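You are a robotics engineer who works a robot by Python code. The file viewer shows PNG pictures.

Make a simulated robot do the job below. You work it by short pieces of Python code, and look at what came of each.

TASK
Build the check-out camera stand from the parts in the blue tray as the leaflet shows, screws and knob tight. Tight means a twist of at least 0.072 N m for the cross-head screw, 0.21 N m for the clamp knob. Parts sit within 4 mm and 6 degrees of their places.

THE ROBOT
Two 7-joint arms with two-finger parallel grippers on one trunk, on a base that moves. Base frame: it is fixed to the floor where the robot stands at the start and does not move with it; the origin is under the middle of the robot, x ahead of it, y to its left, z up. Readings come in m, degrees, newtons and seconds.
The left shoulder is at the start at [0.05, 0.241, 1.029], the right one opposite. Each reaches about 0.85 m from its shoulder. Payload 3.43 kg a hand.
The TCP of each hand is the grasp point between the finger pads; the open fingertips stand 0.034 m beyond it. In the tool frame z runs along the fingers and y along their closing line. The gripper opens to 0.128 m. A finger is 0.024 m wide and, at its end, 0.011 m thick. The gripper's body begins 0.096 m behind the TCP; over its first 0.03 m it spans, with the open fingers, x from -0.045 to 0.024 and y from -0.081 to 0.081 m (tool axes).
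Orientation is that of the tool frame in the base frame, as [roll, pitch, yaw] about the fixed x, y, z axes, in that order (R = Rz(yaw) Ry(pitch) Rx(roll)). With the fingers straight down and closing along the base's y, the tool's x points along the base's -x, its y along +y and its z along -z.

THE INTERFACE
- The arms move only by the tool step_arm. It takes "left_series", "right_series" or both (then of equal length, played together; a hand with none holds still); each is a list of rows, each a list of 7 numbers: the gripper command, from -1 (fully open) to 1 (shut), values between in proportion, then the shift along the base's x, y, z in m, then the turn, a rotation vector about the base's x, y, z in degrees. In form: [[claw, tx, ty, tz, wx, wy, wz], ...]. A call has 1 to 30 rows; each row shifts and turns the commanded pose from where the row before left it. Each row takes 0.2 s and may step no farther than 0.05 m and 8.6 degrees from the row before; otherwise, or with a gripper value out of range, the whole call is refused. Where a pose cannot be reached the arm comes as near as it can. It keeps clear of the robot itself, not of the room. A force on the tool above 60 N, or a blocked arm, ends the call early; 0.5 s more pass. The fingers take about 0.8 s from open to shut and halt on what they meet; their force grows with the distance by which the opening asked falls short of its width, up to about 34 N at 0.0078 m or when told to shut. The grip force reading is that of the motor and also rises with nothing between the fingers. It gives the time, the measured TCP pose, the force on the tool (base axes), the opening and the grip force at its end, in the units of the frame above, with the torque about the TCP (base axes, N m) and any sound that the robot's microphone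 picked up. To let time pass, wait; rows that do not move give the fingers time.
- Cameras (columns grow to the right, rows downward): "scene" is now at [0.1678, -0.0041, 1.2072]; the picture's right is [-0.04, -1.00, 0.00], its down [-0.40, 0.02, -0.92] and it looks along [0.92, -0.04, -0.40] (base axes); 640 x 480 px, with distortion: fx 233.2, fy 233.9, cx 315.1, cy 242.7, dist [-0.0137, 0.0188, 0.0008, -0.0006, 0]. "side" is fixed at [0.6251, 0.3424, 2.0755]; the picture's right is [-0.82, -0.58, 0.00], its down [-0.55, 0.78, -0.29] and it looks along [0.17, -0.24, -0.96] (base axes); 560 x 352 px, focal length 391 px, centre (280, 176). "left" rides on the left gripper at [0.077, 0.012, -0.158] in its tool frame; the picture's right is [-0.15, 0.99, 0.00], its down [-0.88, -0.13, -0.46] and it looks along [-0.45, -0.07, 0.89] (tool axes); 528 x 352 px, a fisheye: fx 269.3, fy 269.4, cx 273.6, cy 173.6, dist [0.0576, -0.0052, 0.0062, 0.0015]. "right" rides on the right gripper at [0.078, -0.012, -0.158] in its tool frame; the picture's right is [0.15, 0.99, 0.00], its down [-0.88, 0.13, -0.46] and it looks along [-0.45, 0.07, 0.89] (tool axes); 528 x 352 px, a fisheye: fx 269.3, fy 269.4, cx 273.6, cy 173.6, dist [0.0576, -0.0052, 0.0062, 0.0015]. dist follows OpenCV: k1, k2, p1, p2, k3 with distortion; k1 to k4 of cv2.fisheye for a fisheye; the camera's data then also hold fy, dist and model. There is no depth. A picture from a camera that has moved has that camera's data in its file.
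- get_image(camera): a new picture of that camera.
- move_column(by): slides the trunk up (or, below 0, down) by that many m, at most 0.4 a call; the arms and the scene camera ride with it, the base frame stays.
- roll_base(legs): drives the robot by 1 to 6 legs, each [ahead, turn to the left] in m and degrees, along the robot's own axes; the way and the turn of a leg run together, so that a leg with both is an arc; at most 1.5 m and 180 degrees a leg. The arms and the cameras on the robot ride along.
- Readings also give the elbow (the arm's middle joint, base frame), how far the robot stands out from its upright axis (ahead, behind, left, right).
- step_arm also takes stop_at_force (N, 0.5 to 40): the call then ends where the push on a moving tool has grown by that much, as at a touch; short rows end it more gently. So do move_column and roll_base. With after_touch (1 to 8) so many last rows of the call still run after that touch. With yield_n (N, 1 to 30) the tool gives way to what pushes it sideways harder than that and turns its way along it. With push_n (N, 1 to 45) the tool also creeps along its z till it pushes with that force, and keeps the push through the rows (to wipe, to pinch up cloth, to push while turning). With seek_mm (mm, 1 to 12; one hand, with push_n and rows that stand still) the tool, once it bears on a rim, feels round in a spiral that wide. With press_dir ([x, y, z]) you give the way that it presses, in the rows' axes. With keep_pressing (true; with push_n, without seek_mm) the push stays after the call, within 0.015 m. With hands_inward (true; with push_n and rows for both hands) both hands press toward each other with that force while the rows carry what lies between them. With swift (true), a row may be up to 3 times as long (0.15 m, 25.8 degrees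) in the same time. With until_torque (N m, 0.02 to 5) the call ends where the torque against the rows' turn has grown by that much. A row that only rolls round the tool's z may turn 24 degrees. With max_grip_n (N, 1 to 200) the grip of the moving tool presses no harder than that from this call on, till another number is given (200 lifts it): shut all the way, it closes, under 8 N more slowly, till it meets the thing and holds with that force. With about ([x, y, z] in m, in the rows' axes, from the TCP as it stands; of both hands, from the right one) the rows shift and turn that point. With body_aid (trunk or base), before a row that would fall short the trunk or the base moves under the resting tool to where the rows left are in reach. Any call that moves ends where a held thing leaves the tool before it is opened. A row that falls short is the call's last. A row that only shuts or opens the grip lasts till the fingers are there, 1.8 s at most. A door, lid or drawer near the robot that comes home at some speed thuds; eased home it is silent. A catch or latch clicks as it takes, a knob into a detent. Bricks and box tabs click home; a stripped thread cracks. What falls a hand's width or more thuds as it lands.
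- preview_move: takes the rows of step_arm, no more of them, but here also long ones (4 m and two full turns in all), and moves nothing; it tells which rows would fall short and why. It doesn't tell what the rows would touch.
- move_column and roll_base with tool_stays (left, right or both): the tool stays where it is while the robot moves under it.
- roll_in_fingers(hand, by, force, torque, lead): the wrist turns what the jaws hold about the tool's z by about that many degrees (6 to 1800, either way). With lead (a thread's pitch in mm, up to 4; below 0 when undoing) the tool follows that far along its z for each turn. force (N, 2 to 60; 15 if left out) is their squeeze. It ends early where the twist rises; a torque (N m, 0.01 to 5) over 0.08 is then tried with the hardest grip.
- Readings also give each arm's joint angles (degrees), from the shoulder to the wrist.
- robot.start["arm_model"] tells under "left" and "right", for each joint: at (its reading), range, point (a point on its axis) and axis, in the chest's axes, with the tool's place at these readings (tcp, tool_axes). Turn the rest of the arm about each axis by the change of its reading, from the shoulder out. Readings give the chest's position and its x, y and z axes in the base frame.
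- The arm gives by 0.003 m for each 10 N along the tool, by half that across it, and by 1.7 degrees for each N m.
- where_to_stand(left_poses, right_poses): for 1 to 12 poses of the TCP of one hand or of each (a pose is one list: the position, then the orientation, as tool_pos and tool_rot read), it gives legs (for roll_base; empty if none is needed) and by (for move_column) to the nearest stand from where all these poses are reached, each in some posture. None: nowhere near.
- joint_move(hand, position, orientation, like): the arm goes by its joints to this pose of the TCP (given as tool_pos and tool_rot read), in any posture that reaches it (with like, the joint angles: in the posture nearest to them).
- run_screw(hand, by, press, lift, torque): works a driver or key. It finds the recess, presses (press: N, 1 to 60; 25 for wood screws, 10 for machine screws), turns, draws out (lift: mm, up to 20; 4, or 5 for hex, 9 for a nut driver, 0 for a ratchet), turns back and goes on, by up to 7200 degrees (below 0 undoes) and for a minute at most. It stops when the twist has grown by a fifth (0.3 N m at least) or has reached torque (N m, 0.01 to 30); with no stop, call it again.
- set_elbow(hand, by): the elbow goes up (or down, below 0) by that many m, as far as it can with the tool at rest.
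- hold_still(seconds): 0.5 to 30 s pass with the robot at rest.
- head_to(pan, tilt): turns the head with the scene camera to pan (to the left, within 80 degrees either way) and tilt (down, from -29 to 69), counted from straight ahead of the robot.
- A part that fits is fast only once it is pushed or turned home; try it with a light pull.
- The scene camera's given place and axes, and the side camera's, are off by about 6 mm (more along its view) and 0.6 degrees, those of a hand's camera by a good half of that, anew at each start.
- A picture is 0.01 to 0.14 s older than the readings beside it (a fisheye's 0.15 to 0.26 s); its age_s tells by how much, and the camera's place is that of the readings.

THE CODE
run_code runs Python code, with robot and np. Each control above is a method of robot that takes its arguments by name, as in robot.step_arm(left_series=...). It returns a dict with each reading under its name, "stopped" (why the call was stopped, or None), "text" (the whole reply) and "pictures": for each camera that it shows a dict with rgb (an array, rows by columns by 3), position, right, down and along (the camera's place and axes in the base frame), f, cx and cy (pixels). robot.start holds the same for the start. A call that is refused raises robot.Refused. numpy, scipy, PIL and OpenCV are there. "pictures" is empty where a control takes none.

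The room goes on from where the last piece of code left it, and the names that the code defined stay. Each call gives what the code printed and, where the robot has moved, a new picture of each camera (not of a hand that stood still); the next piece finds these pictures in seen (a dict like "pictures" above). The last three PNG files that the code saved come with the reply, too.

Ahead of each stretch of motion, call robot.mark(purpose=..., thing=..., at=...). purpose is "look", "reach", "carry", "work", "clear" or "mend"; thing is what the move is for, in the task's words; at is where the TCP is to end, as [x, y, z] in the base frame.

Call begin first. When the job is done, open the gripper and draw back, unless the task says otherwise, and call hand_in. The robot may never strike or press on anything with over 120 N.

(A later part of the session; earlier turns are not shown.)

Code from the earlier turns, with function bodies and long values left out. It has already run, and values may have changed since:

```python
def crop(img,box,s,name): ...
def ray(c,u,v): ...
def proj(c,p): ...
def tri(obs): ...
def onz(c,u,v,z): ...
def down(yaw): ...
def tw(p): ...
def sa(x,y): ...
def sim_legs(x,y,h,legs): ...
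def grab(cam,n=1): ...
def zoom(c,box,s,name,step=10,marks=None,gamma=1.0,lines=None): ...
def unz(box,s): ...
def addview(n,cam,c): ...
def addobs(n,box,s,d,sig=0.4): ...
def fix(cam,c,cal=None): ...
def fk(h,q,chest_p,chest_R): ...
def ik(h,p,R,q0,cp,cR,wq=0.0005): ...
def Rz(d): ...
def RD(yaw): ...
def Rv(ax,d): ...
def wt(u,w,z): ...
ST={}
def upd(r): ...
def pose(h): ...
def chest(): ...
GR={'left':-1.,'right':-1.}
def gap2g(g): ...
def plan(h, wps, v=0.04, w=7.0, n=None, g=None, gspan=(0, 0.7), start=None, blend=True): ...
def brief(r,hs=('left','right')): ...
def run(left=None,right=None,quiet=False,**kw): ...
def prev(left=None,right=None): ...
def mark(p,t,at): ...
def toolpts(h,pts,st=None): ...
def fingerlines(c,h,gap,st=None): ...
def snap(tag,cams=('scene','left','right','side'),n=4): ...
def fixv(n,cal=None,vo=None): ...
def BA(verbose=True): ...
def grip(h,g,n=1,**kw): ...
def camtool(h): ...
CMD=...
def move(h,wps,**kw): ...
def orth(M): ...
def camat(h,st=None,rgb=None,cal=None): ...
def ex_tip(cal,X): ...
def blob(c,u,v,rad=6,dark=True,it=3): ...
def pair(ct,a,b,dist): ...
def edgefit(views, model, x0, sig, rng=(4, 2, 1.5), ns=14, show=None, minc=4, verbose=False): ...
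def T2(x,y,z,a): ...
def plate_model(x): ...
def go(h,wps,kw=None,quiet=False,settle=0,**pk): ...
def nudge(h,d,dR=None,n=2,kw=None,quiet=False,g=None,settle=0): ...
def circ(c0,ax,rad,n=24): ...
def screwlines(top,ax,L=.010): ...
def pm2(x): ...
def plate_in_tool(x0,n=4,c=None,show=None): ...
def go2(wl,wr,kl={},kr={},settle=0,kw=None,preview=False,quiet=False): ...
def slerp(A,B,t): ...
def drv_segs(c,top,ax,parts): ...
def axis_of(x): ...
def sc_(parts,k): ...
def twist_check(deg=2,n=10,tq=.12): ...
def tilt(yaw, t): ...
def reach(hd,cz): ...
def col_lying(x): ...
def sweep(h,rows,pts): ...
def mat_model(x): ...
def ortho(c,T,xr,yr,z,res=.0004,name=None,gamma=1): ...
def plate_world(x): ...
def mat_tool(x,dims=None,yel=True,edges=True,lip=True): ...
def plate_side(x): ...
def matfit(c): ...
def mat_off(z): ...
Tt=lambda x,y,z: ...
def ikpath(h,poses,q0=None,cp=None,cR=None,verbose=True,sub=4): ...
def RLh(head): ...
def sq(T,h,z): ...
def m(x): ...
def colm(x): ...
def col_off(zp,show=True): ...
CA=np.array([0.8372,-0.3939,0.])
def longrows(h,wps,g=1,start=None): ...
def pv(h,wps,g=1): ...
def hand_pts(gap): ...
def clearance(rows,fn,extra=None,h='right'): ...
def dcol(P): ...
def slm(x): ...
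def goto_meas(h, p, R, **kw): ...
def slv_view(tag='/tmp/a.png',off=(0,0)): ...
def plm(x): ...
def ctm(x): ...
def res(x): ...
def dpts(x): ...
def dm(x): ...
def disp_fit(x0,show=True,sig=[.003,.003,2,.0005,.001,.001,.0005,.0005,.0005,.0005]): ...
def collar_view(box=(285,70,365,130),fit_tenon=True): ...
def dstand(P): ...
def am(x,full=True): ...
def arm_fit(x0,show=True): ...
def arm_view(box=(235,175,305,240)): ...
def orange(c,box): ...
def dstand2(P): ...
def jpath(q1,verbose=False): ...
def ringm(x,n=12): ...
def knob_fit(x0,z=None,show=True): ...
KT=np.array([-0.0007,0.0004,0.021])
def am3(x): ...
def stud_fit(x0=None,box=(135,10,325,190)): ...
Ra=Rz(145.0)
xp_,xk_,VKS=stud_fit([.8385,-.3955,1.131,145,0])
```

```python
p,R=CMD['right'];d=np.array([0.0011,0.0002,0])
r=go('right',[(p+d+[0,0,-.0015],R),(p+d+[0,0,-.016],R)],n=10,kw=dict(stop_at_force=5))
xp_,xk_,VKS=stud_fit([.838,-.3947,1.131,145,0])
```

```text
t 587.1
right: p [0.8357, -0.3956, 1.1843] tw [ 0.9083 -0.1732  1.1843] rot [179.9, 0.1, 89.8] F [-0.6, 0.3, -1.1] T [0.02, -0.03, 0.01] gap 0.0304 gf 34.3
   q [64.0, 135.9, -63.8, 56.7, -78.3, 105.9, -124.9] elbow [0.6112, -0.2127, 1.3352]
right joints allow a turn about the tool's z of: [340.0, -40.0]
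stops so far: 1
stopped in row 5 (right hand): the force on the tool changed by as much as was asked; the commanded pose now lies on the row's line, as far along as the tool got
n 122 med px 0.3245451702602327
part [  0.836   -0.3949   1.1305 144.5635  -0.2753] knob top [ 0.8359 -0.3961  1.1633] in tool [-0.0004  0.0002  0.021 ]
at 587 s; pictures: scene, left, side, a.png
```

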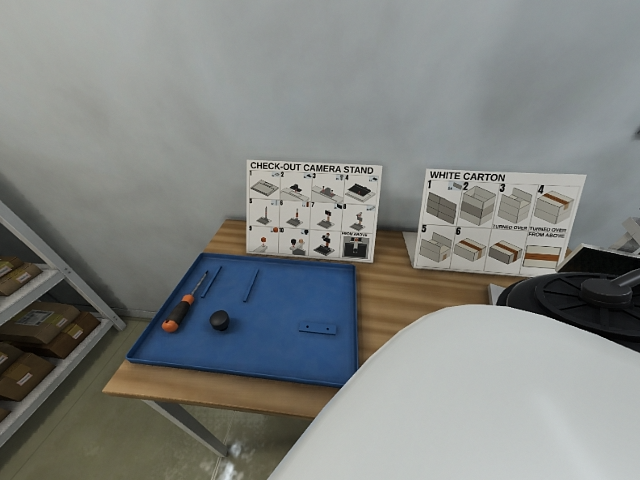

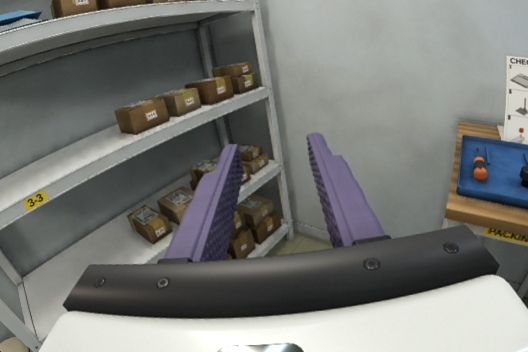

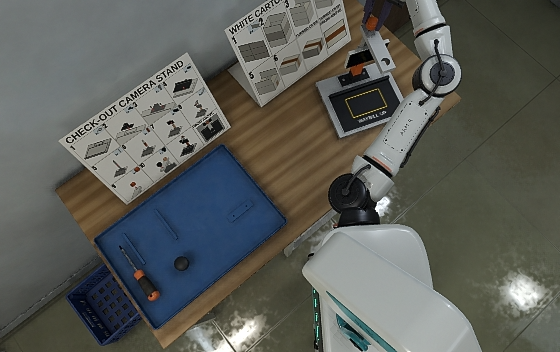

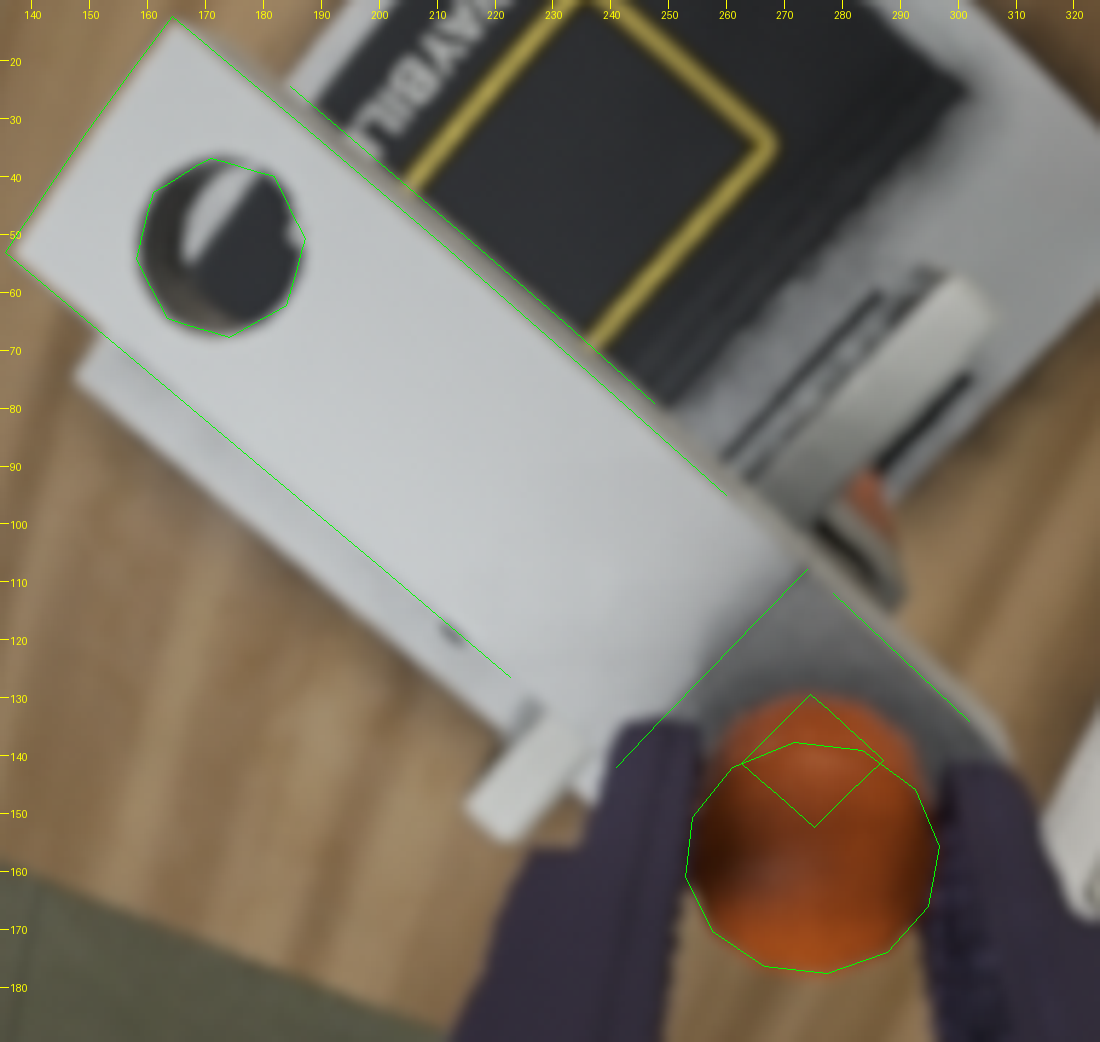

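```python
mark('work','clamp knob',CA+[0,0,1.17])
r=nudge('right',[0.0002,0.0008,0],n=1,quiet=True)
r=run(right=[[1,0,0,0,0,0,0]]*5,push_n=5)
xp_,xk_,VKS=stud_fit([.837,-.3947,1.131,145,0])
```

```text
t 588.8
right: p [0.8379, -0.395, 1.1785] tw [ 0.9102 -0.172   1.1785] rot [179.9, 0.1, 89.8] F [0.2, 0.8, 0.6] T [-0.01, 0.03, 0.04] gap 0.0304 gf 33.5
   q [64.7, 136.0, -64.4, 57.4, -78.4, 105.4, -124.4] elbow [0.6121, -0.2177, 1.3281]
right joints allow a turn about the tool's z of: [340.0, -40.0]
stops so far: 1
n 117 med px 0.25860463109953
part [  0.8367  -0.3963   1.1224 143.9571  -3.3348] knob top [ 0.8381 -0.3955  1.1575] in tool [-0.0005  0.0002  0.021 ]
at 589 s; pictures: scene, right, left, side, a.png
```

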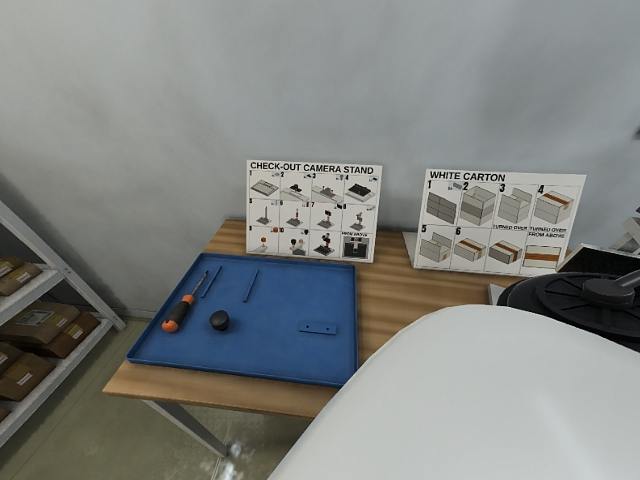

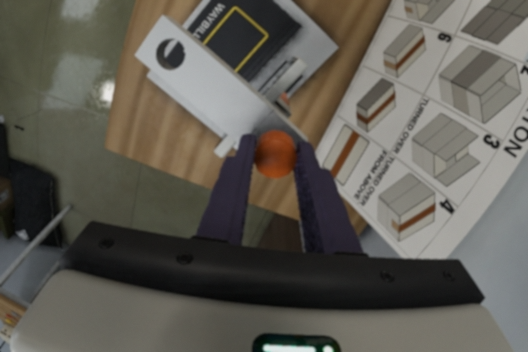

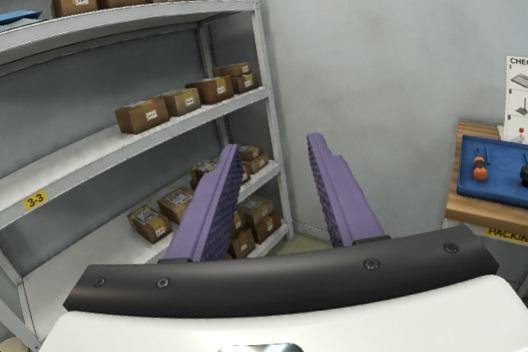

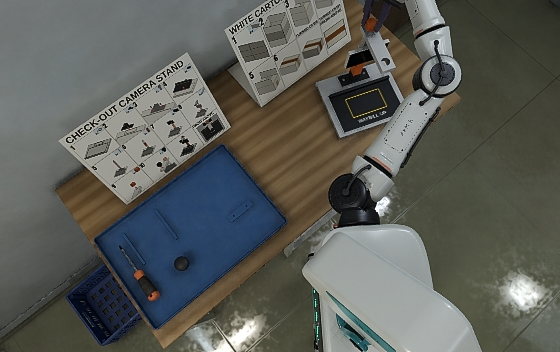

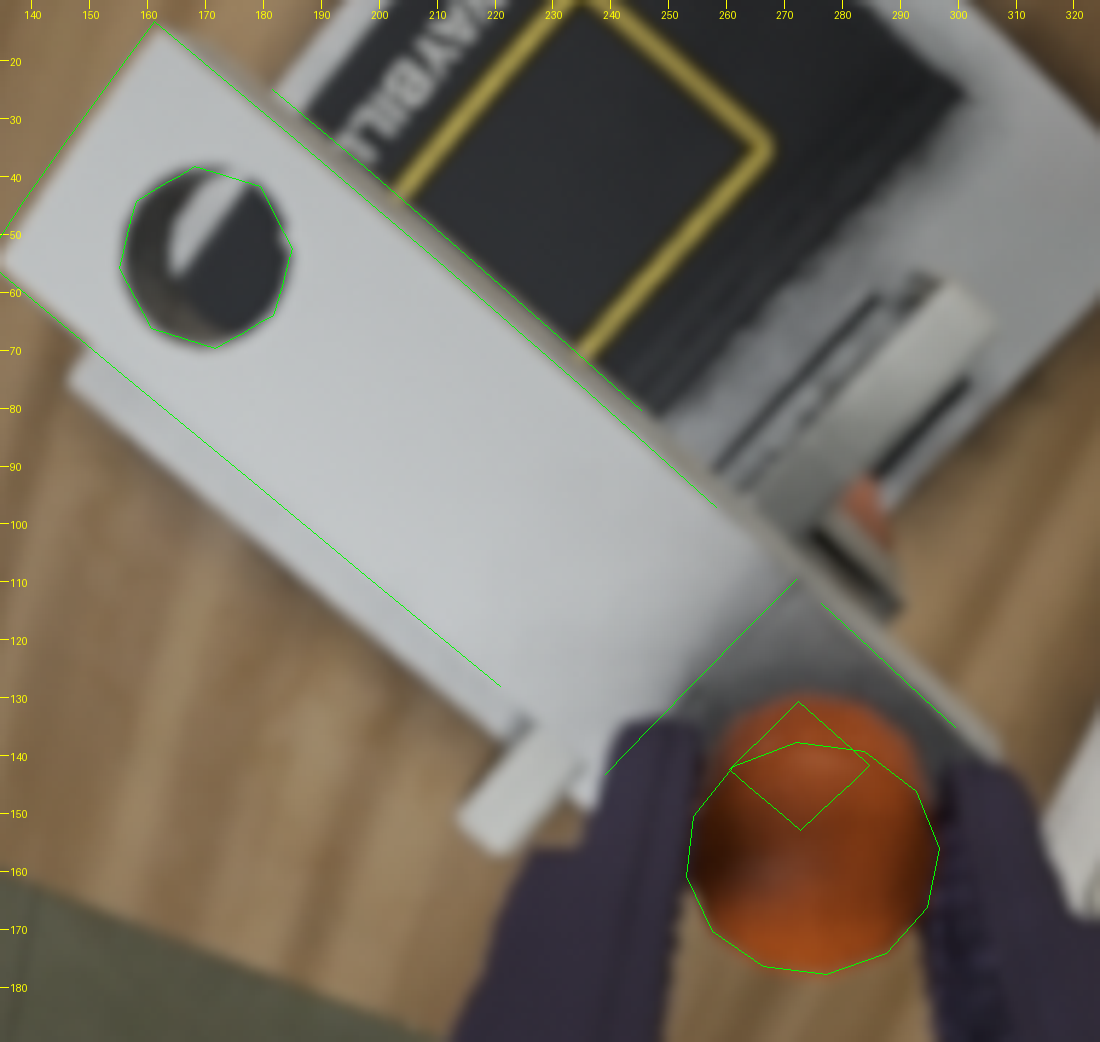

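```python
r=run(right=[[1,0,0,0,0,0,0]]*7,push_n=5)
xp_,xk_,VKS=stud_fit([.837,-.3947,1.131,145,0])
```

```text
t 590.4
right: p [0.8378, -0.3953, 1.1744] tw [ 0.9102 -0.1724  1.1744] rot [179.9, 0.0, 89.9] F [1.2, 1.4, 4.0] T [0.1, 0.07, 0.02] gap 0.0304 gf 34.2
   q [65.2, 136.0, -65.0, 57.7, -78.4, 105.1, -124.4] elbow [0.6109, -0.2168, 1.328]
right joints allow a turn about the tool's z of: [340.0, -40.0]
stops so far: 1
n 119 med px 0.2842009431107384
part [  0.8369  -0.397    1.1244 144.0722  -2.4563] knob top [ 0.8381 -0.3958  1.1534] in tool [-0.0005  0.0003  0.021 ]
at 590 s; pictures: scene, right, left, side, a.png
```

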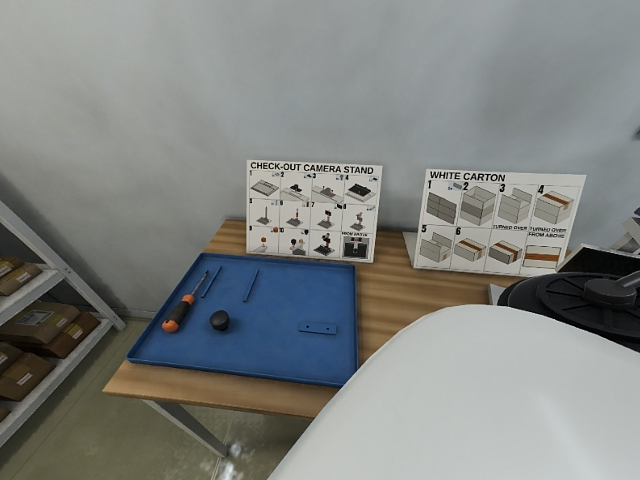

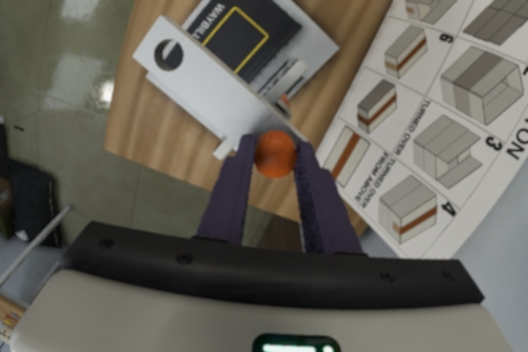

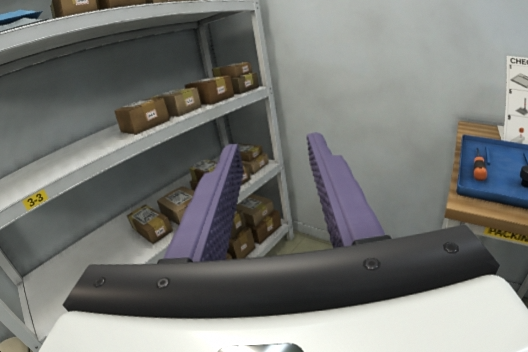

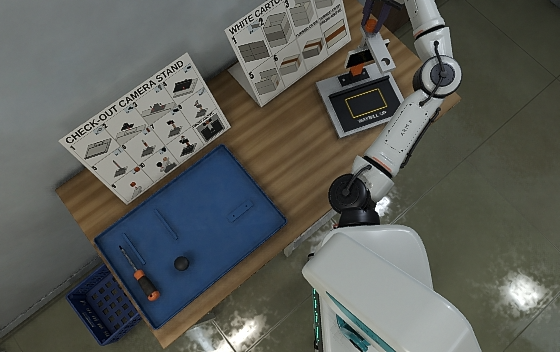

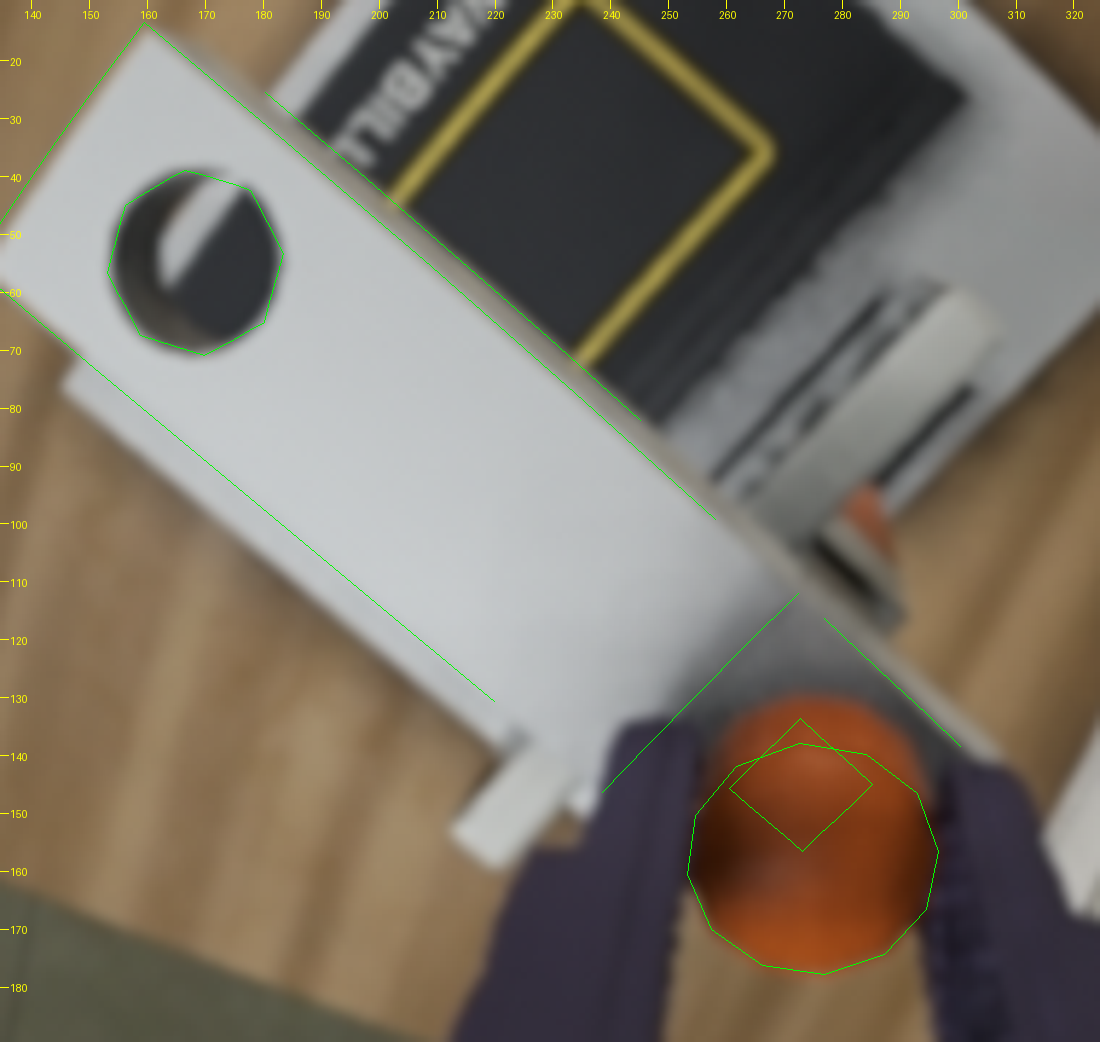

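```python
rows=[[1,0,0,0,0,0,-a] for a in [8,16]+[21]*11+[16,8]]
print(sum(q[6] for q in rows));prev(right=rows)
r=run(right=rows+[[1,0,0,0,0,0,0]]*2,push_n=4,until_torque=0.2)
c=grab('right',8);zoom(c,(170,40,390,250),5,'/tmp/a.png',gamma=.7)
```

```text
-279
15 rows: every row is in reach
t 594.1
right: p [0.8376, -0.3946, 1.1741] tw [ 0.9098 -0.1717  1.1741] rot [179.9, -0.1, 170.7] F [1.3, 2.2, 4.3] T [0.06, 0.06, 0.06] gap 0.0304 gf 34.1
   q [38.3, 141.0, -86.7, 57.6, -40.3, 86.7, 144.0] elbow [0.6359, -0.1713, 1.4126]
right joints allow a turn about the tool's z of: [70.0, -320.0]
stops so far: 1
at 594 s; pictures: scene, right, side, a.png
```

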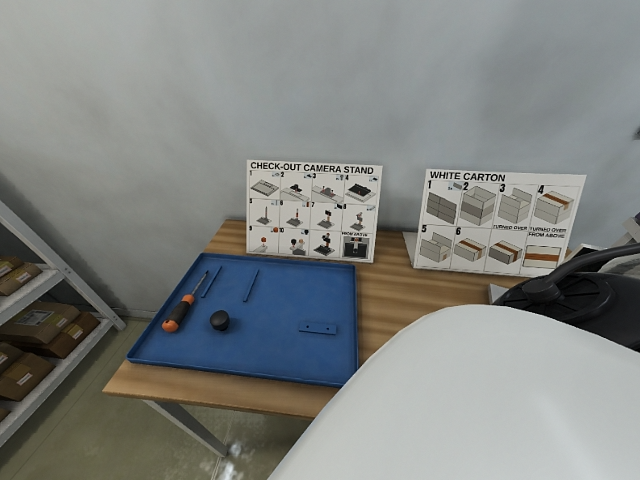

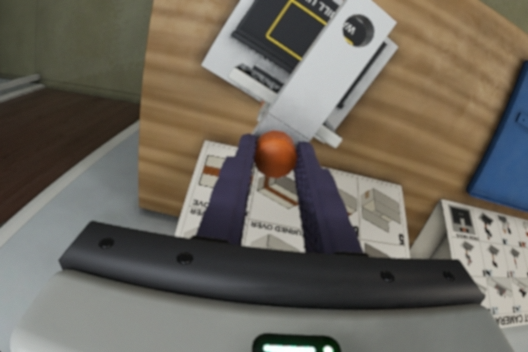

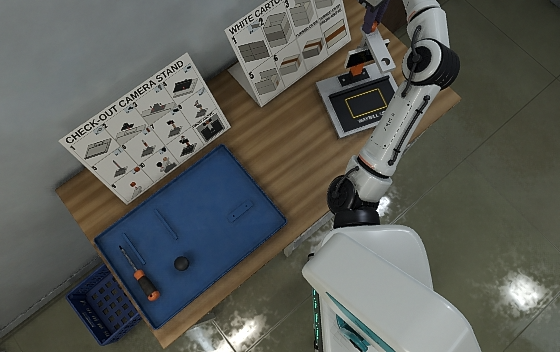

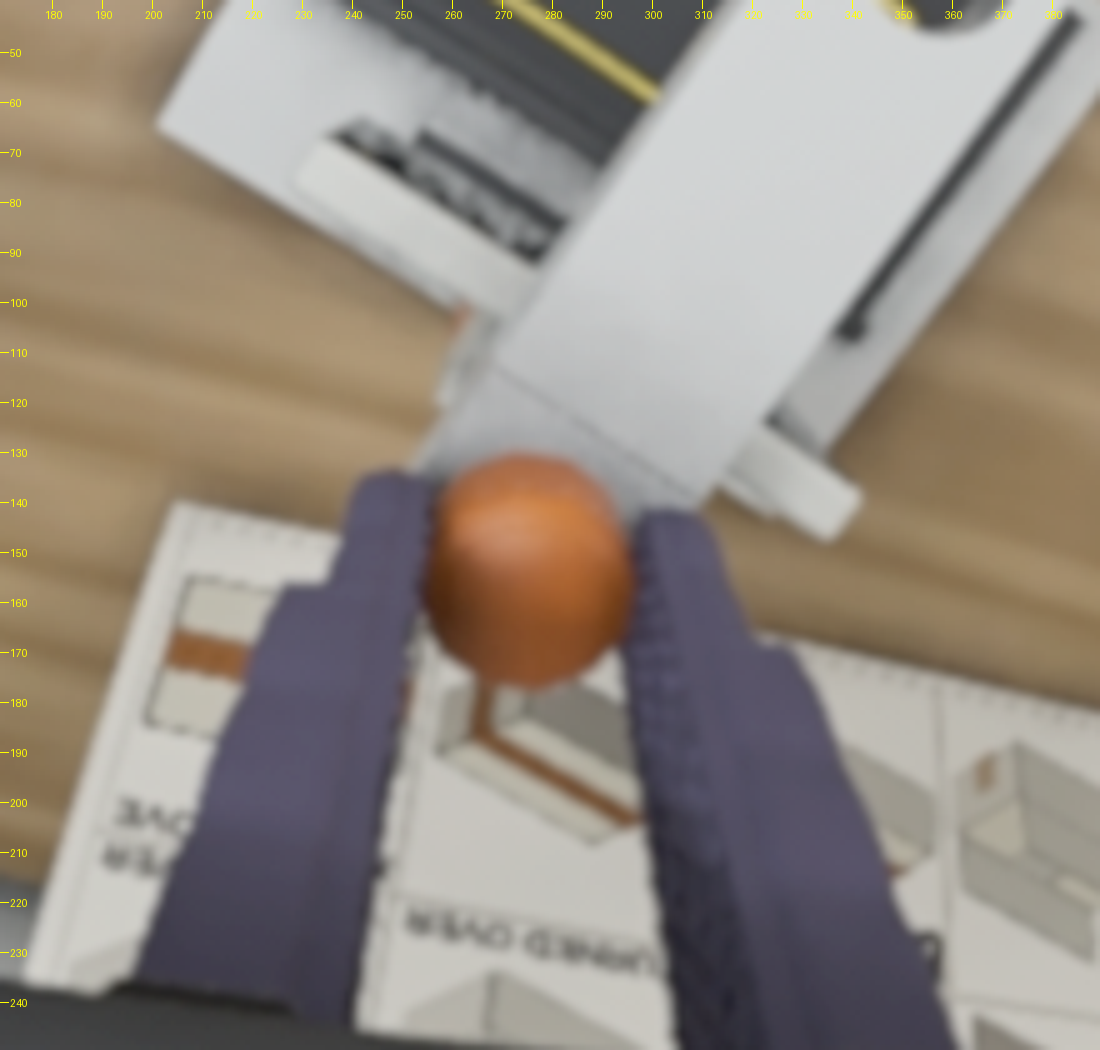

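```python
r=upd(robot.roll_in_fingers(hand='right',by=900,force=20,torque=0.32,lead=1.0));brief(r,('right',))
CMD['right']=pose('right');GR['right']=gap2g(r['right_finger_gap'])
c=grab('right',8);zoom(c,(170,40,390,250),5,'/tmp/a.png',gamma=.7)
```

```text
t 653.1
right: p [0.8364, -0.3943, 1.1835] tw [ 0.9086 -0.1717  1.1835] rot [179.1, 0.3, 169.9] F [-0.6, -0.6, 0.2] T [-0.03, 0.03, 0.02] gap 0.0472 gf 0.1
   q [14.4, 138.9, -106.6, 55.6, -2.5, 81.8, 126.5] elbow [0.7044, -0.1278, 1.4459]
stops so far: 1
fingers rolled: 900.0
strokes: 6
at 653 s; pictures: scene, right, left, side, a.png
```

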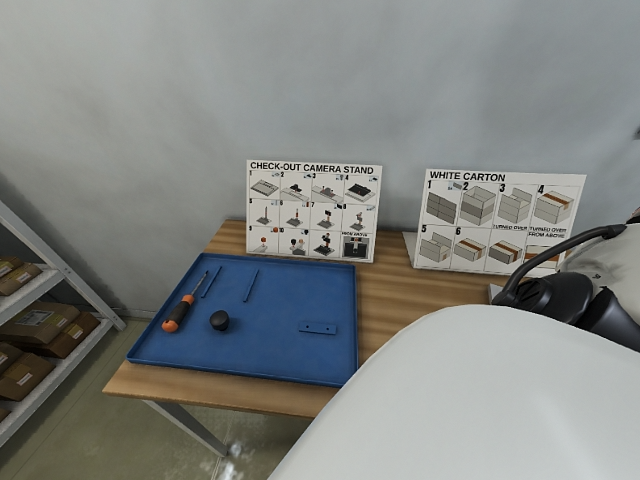

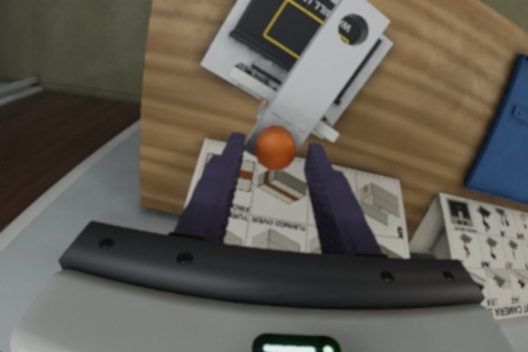

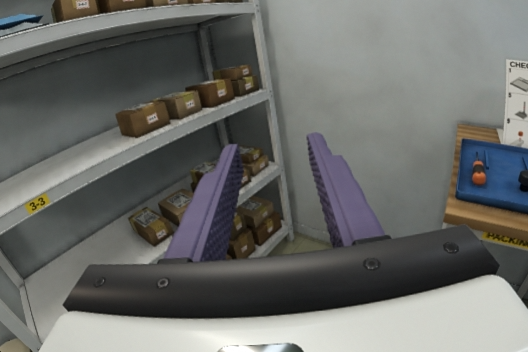

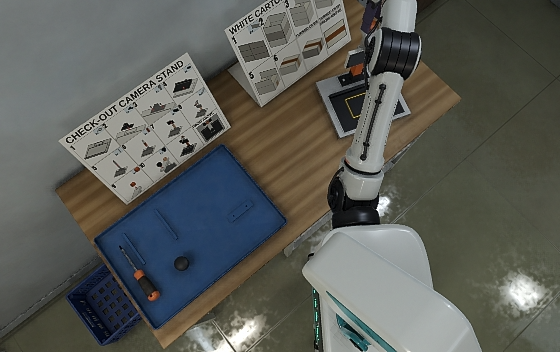

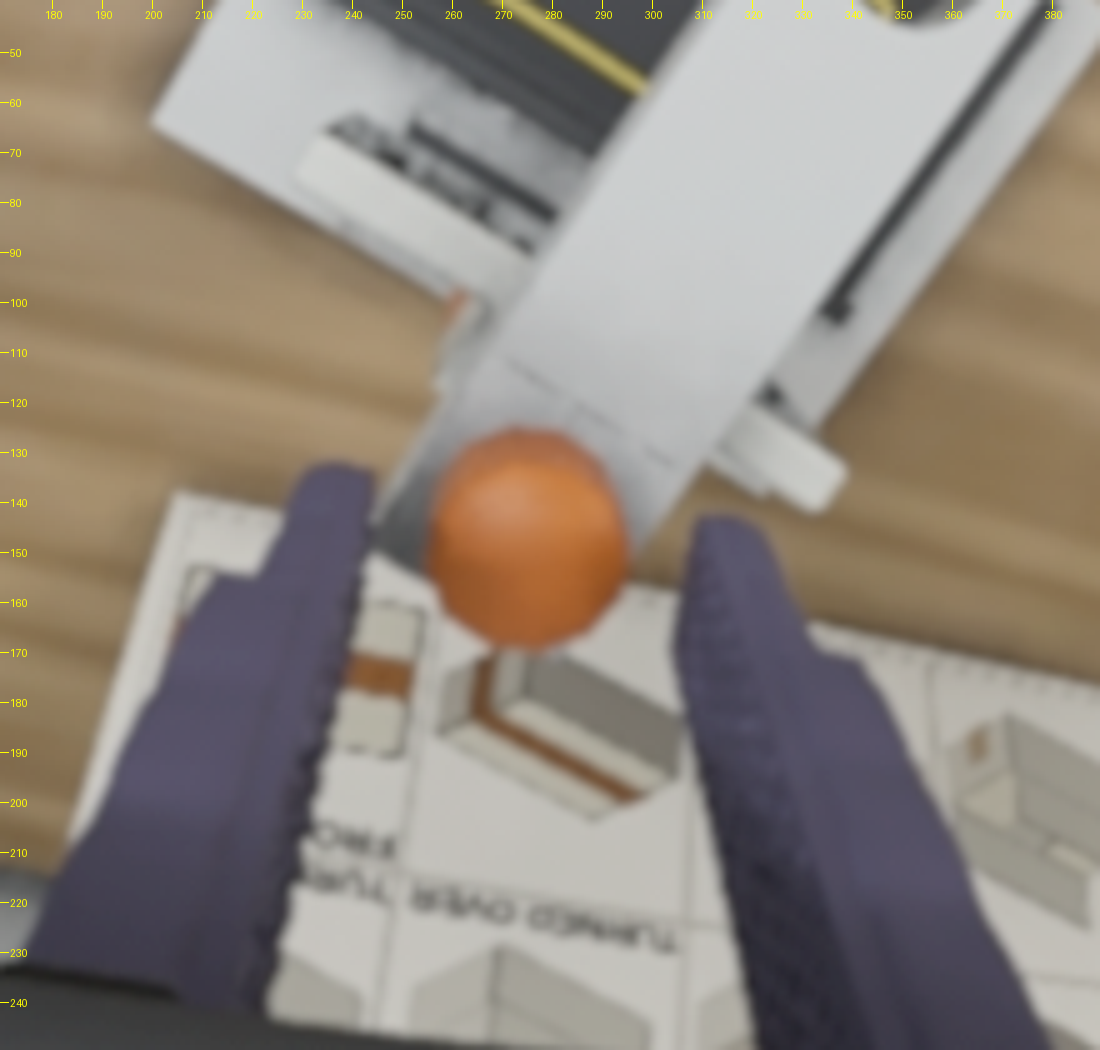

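```python
print(r['text'])
def kn_height(c,st,name=None,z0=1.152):
    p,R=st;cb=camat('right',st=(p,R),rgb=c['rgb'])
    def mod(x):
        R_=Rz(x[3]);o=np.array(x[:3]);T=lambda a,b,c_=0:o+R_@np.array([a,b,c_]);hw=.0199;e1=.134
        S=[(T(.01,-hw),T(e1,-hw)),(T(.01,hw),T(e1,hw)),(T(.02,-hw),T(.02,hw))]
        cc=[T(.109+.0122*np.cos(a),.0122*np.sin(a)) for a in np.linspace(0,2*np.pi,9)];S+=[(cc[k],cc[k+1]) for k in range(8)]
        return S
    x=edgefit([cb],mod,[.8378,-.395,1.131,145],[.003,.003,.0005,1.5],rng=(3,1.5),ns=10,minc=2)
    best=None
    for a0 in(0,10,20):
        xk=edgefit([cb],ringm,[x[0],x[1],z0,.0161,a0],[.004,.004,.00005,.0005,10],rng=(3,1.5),ns=5)
        best=xk
    q=proj(cb,best[:3]);o,d=ray(cb,*q);t=((x[:2]-o[:2])@d[:2])/(d[:2]@d[:2]);P=o+d*t
    print('part',x,'knob fit',best,'knob top on the axis',P,'above part',P[2]-x[2],'knob in tool',R.T@(P-p))
    if name: zoom(cb,(230,10,400,185),6,name,lines=[proj(cb,np.linspace(a,b,5)) for a,b in mod(x)+ringm(best)])
    return x,P
c=grab('right',10);kn_height(c,pose('right'),'/tmp/a.png')
```

```text
t: 653.1
left_tool_pos: [0.4674, 0.8671, 1.1167]
left_tool_rot: [153.9, -89.7, 47.9]
left_wrist_force: [-0.5, 0.4, 0.4]
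left_mean force: [-0.1, 0.2, -0.16]
left_wrist_torque: [0.04, 0.0, -0.01]
left_finger_gap: 0.0506
left_grasp_force: 0.1
left_joint angles: [-47.2, 44.6, 51.5, 118.2, 133.7, -27.3, 110.3]
left_elbow: [0.0595, 0.5459, 1.0807]
right_tool_pos: [0.8364, -0.3943, 1.1835]
right_tool_rot: [179.1, 0.3, 169.9]
right_wrist_force: [-0.6, -0.6, 0.2]
right_mean force: [0.1, 0.16, -0.01]
right_wrist_torque: [-0.03, 0.03, 0.02]
right_finger_gap: 0.0472
right_grasp_force: 0.1
right_joint angles: [14.4, 138.9, -106.6, 55.6, -2.5, 81.8, 126.5]
right_elbow: [0.7044, -0.1278, 1.4459]
trunk travel left (down, up): [-0.404, -0.003]
robot x, y, heading: [0.4281, 0.2356, 38.5]
stands out: [0.465, 0.28, 0.587, 0.813]
chest position: [0.4265, 0.2382, 1.233]
chest axes: [[0.7844, 0.6203, 0.0], [-0.6203, 0.7844, 0.0], [0.0, 0.0, 1.0]]
head pan, tilt: [-47.0, 39.9]
stops so far: 1
fingers rolled: 900.0
strokes: 6
part [  0.8364  -0.3944   1.1332 145.4147] knob fit [ 0.8361 -0.3932  1.152   0.0155 17.6673] knob top on the axis [ 0.8364 -0.3931  1.1513] above part 0.018071539674929804 knob in tool [0.0004 0.0006 0.0322]
at 653 s; pictures: a.png
```

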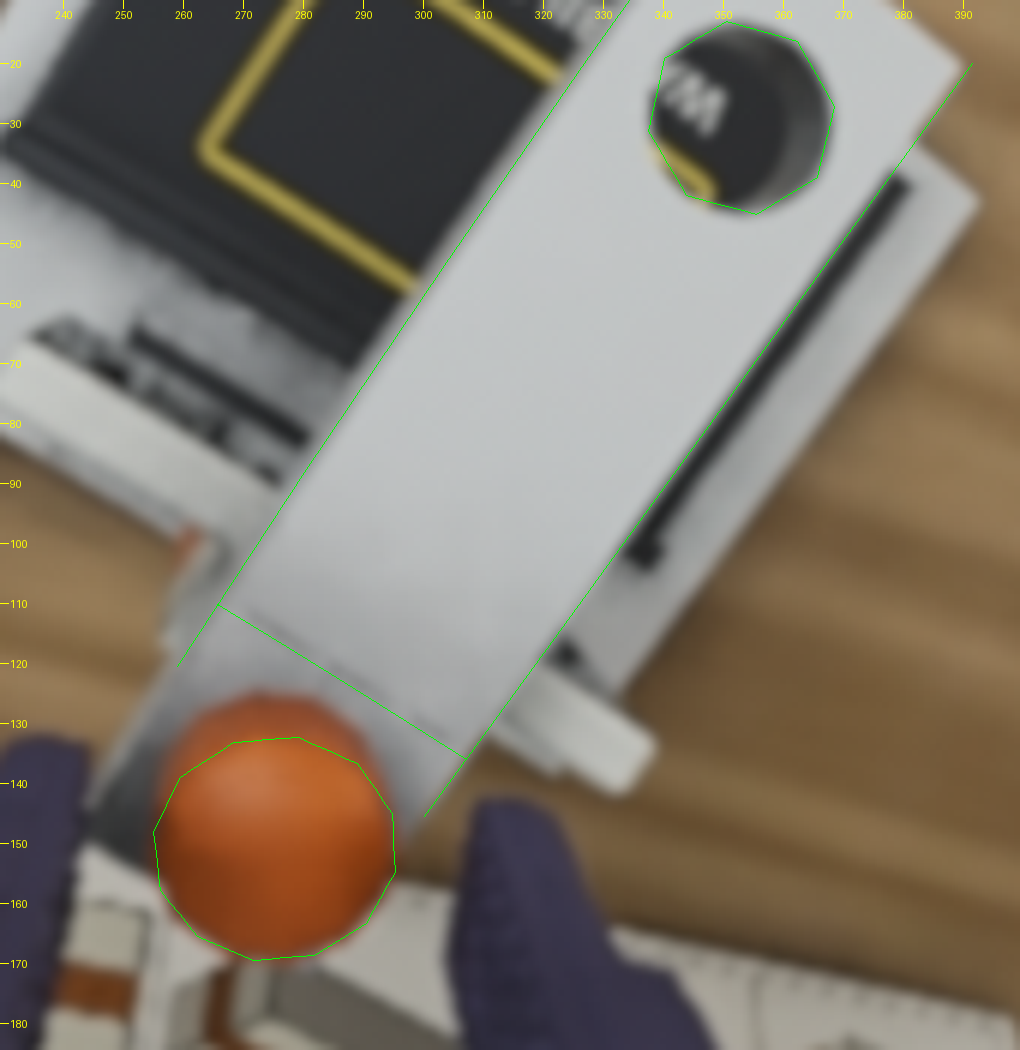

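```python
p,R=pose('right');yaw0=ST['right_tool_rot'][2]
g_=gap2g(.044);GR['right']=g_
mark('work','clamp knob',[.8364,-.3936,1.1715])
tg=np.array([.8364,-.3937,1.1715]);R1=RD(yaw0-180+20)
rows=plan('right',[(tg,R1)],start=(p,R),n=4)+[[g_,0,0,0,0,0,a] for a in [20]+[23]*8+[16,8]]+[[g_,0,0,0,0,0,0]]*3
prev(right=rows);r=run(right=rows)
CMD['right']=(tg,Rz(228)@R1)
def knob_in_tool(z,name='/tmp/a.png'):
    c=grab('right',8);ct_=camat('right',rgb=c['rgb'])
    bs=[]
    for a0 in(0,10,20):
        xk=edgefit([ct_],ringm,[0,0,z,.0160,a0],[.004,.004,.00005,.0005,10],rng=(4,2,1.5),ns=5);bs.append(xk)
    xk=np.median(bs,0);print('knob in tool',np.array(bs).round(4).tolist())
    zoom(c,(225,110,325,200),9,name,lines=[proj(ct_,np.linspace(a,b,2)) for a,b in ringm(bs[0])]);return xk
xk=knob_in_tool(pose('right')[0][2]-1.1513)
```

```text
18 rows: every row is in reach
t 656.7
right: p [0.8364, -0.3933, 1.1716] tw [ 0.9084 -0.1708  1.1716] rot [-179.8, 0.0, 58.0] F [-0.8, -0.4, -1.1] T [0.01, 0.03, 0.0] gap 0.0439 gf 0.1
   q [49.7, 139.8, -77.8, 58.1, -56.7, 93.3, -97.1] elbow [0.6175, -0.1952, 1.3823]
right joints allow a turn about the tool's z of: [310.0, -80.0]
stops so far: 1
knob in tool [[0.0, 0.0005, 0.0203, 0.0157, -6.1331], [0.0, 0.0006, 0.0203, 0.0157, 19.9028], [-0.0, 0.0005, 0.0203, 0.0157, 23.0854]]
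at 657 s; pictures: scene, right, side, a.png
```

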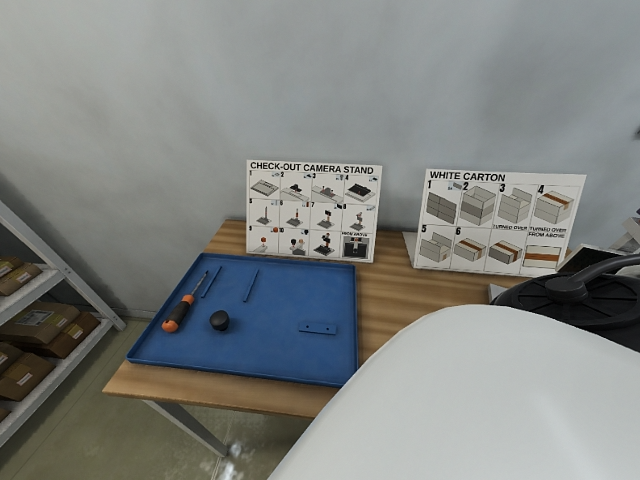

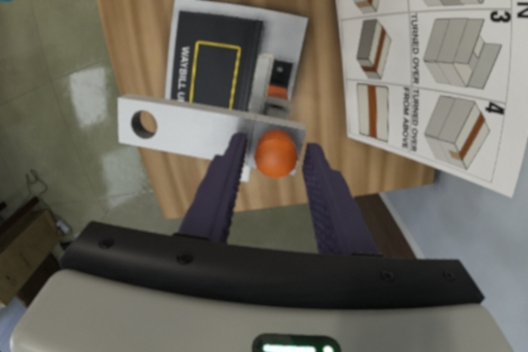

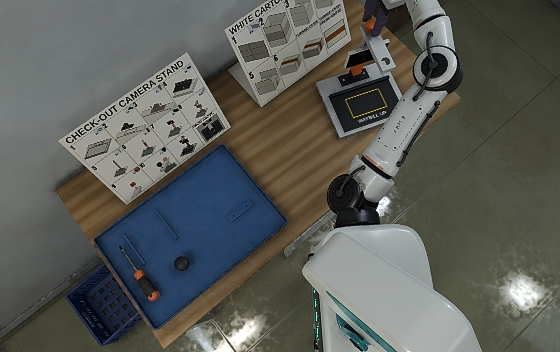

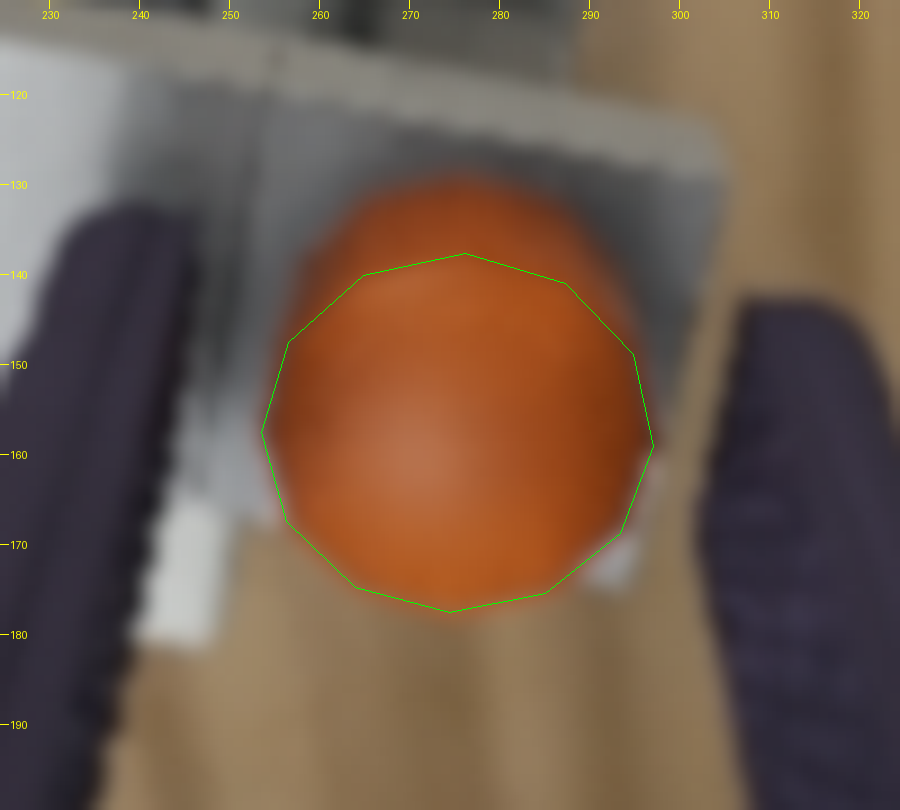

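```python
def heard(r): return [l for l in r['text'].split('\n') if 'heard' in l or 'stopped' in l]
FW=[8,14]+[17]*12+[12,6]
def stroke():
    r=grip('right',1,max_grip_n=15,quiet=True);y0=r['right_tool_rot'][2];z0=r['right_tool_pos'][2]
    r=run(right=[[1,0,0,0,0,0,-a] for a in FW],push_n=3,until_torque=0.10,quiet=True)
    print('z',z0,'->',r['right_tool_pos'],'turned',round((y0-r['right_tool_rot'][2])%360,1),'F',r['right_wrist_force'],'T',r['right_wrist_torque'],'gap',r['right_finger_gap'],'J7',r['right_joint angles'][6],heard(r))
    return r
def back(zt):
    g_=gap2g(.042);r=grip('right',g_,quiet=True)
    p,R=pose('right');d=np.array([.8364,-.3937,zt])-p;d[:2]=0;d[2]=np.clip(d[2],-.003,.003)
    r=run(right=[[g_,*map(float,d),0,0,7]]+[[g_,0,0,0,0,0,a] for a in [17]+[23]*8+[22,14]],quiet=True)
    print('   back',r['right_tool_pos'],r['right_tool_rot'],heard(r));return r
r=stroke()
```

```text
z 1.1718 -> [0.8378, -0.3947, 1.1698] turned 244.0 F [3.2, -0.1, 4.5] T [0.04, -0.03, 0.08] gap 0.031 J7 123.3 []
at 662 s; pictures: scene, right, side
```

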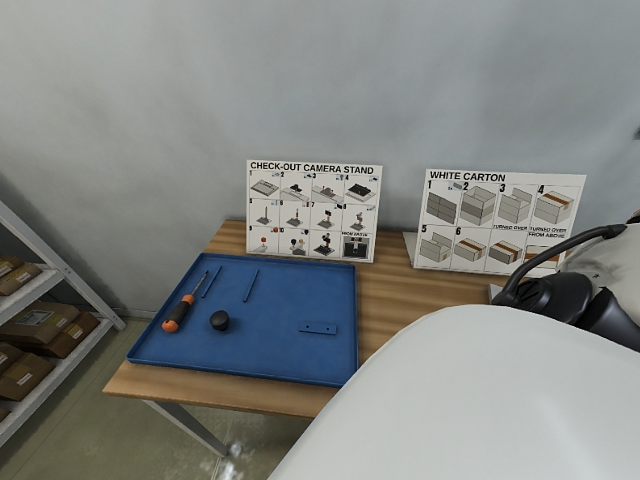

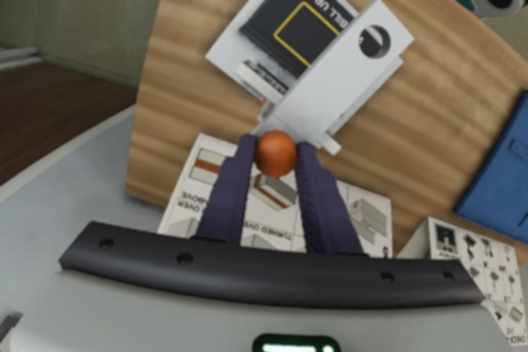

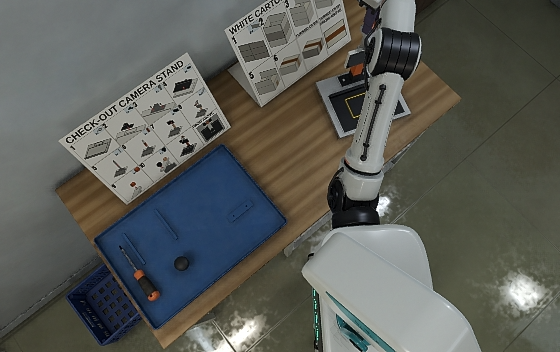

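```python
for i in range(3):
    back(1.1712);r=stroke()
    if r['stopped'] or heard(r): break
```

```text
back [0.8376, -0.3954, 1.1678] [-179.7, 0.0, 57.9] []
z 1.1678 -> [0.8374, -0.3951, 1.1674] turned 6.8 F [1.6, -0.4, -0.2] T [-0.02, 0.01, -0.01] gap 0.0308 J7 -90.3 ['stopped in row 3 (right hand): the torque grew by the amount asked; the commanded pose is now the measured one']
at 669 s; pictures: scene, right, left, side
```

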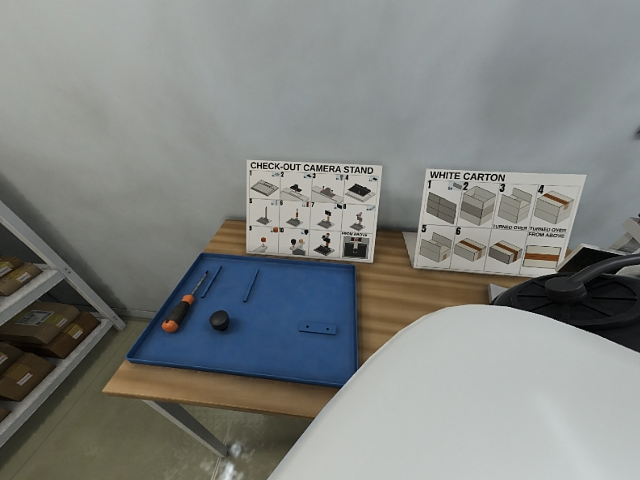

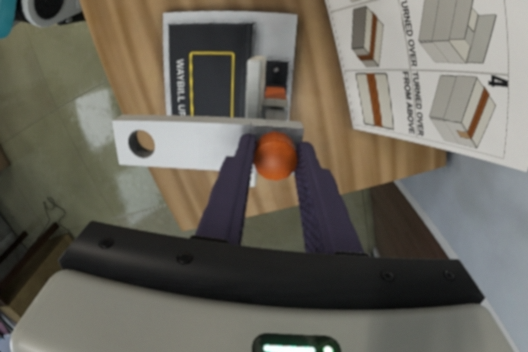

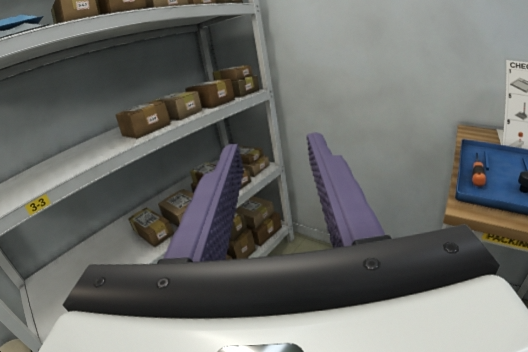

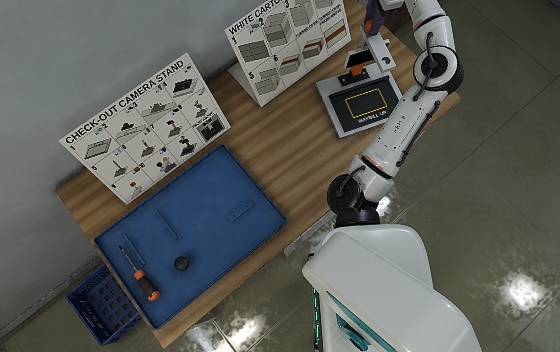

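```python
g_=gap2g(.038);r=grip('right',g_,quiet=True)
r=run(right=[[g_,0,0,.002,0,0,0]]*2+[[g_,0,0,0,0,0,0]]*2)
xk=knob_in_tool(pose('right')[0][2]-1.1495)
```

```text
t 672.6
right: p [0.8374, -0.3957, 1.1726] tw [ 0.9099 -0.1729  1.1726] rot [180.0, 0.0, 51.1] F [-0.1, -1.0, -0.3] T [0.01, 0.0, 0.02] gap 0.038 gf 0.0
   q [48.8, 139.9, -78.1, 57.5, -55.6, 93.0, -90.9] elbow [0.6159, -0.1939, 1.3824]
right joints allow a turn about the tool's z of: [310.0, -80.0]
stops so far: 1
knob in tool [[0.0006, 0.0002, 0.0231, 0.0156, 1.5404], [0.0007, 0.0002, 0.0231, 0.0156, 16.237], [0.0006, 0.0002, 0.0231, 0.0156, 17.5873]]
at 673 s; pictures: scene, right, left, side, a.png
```

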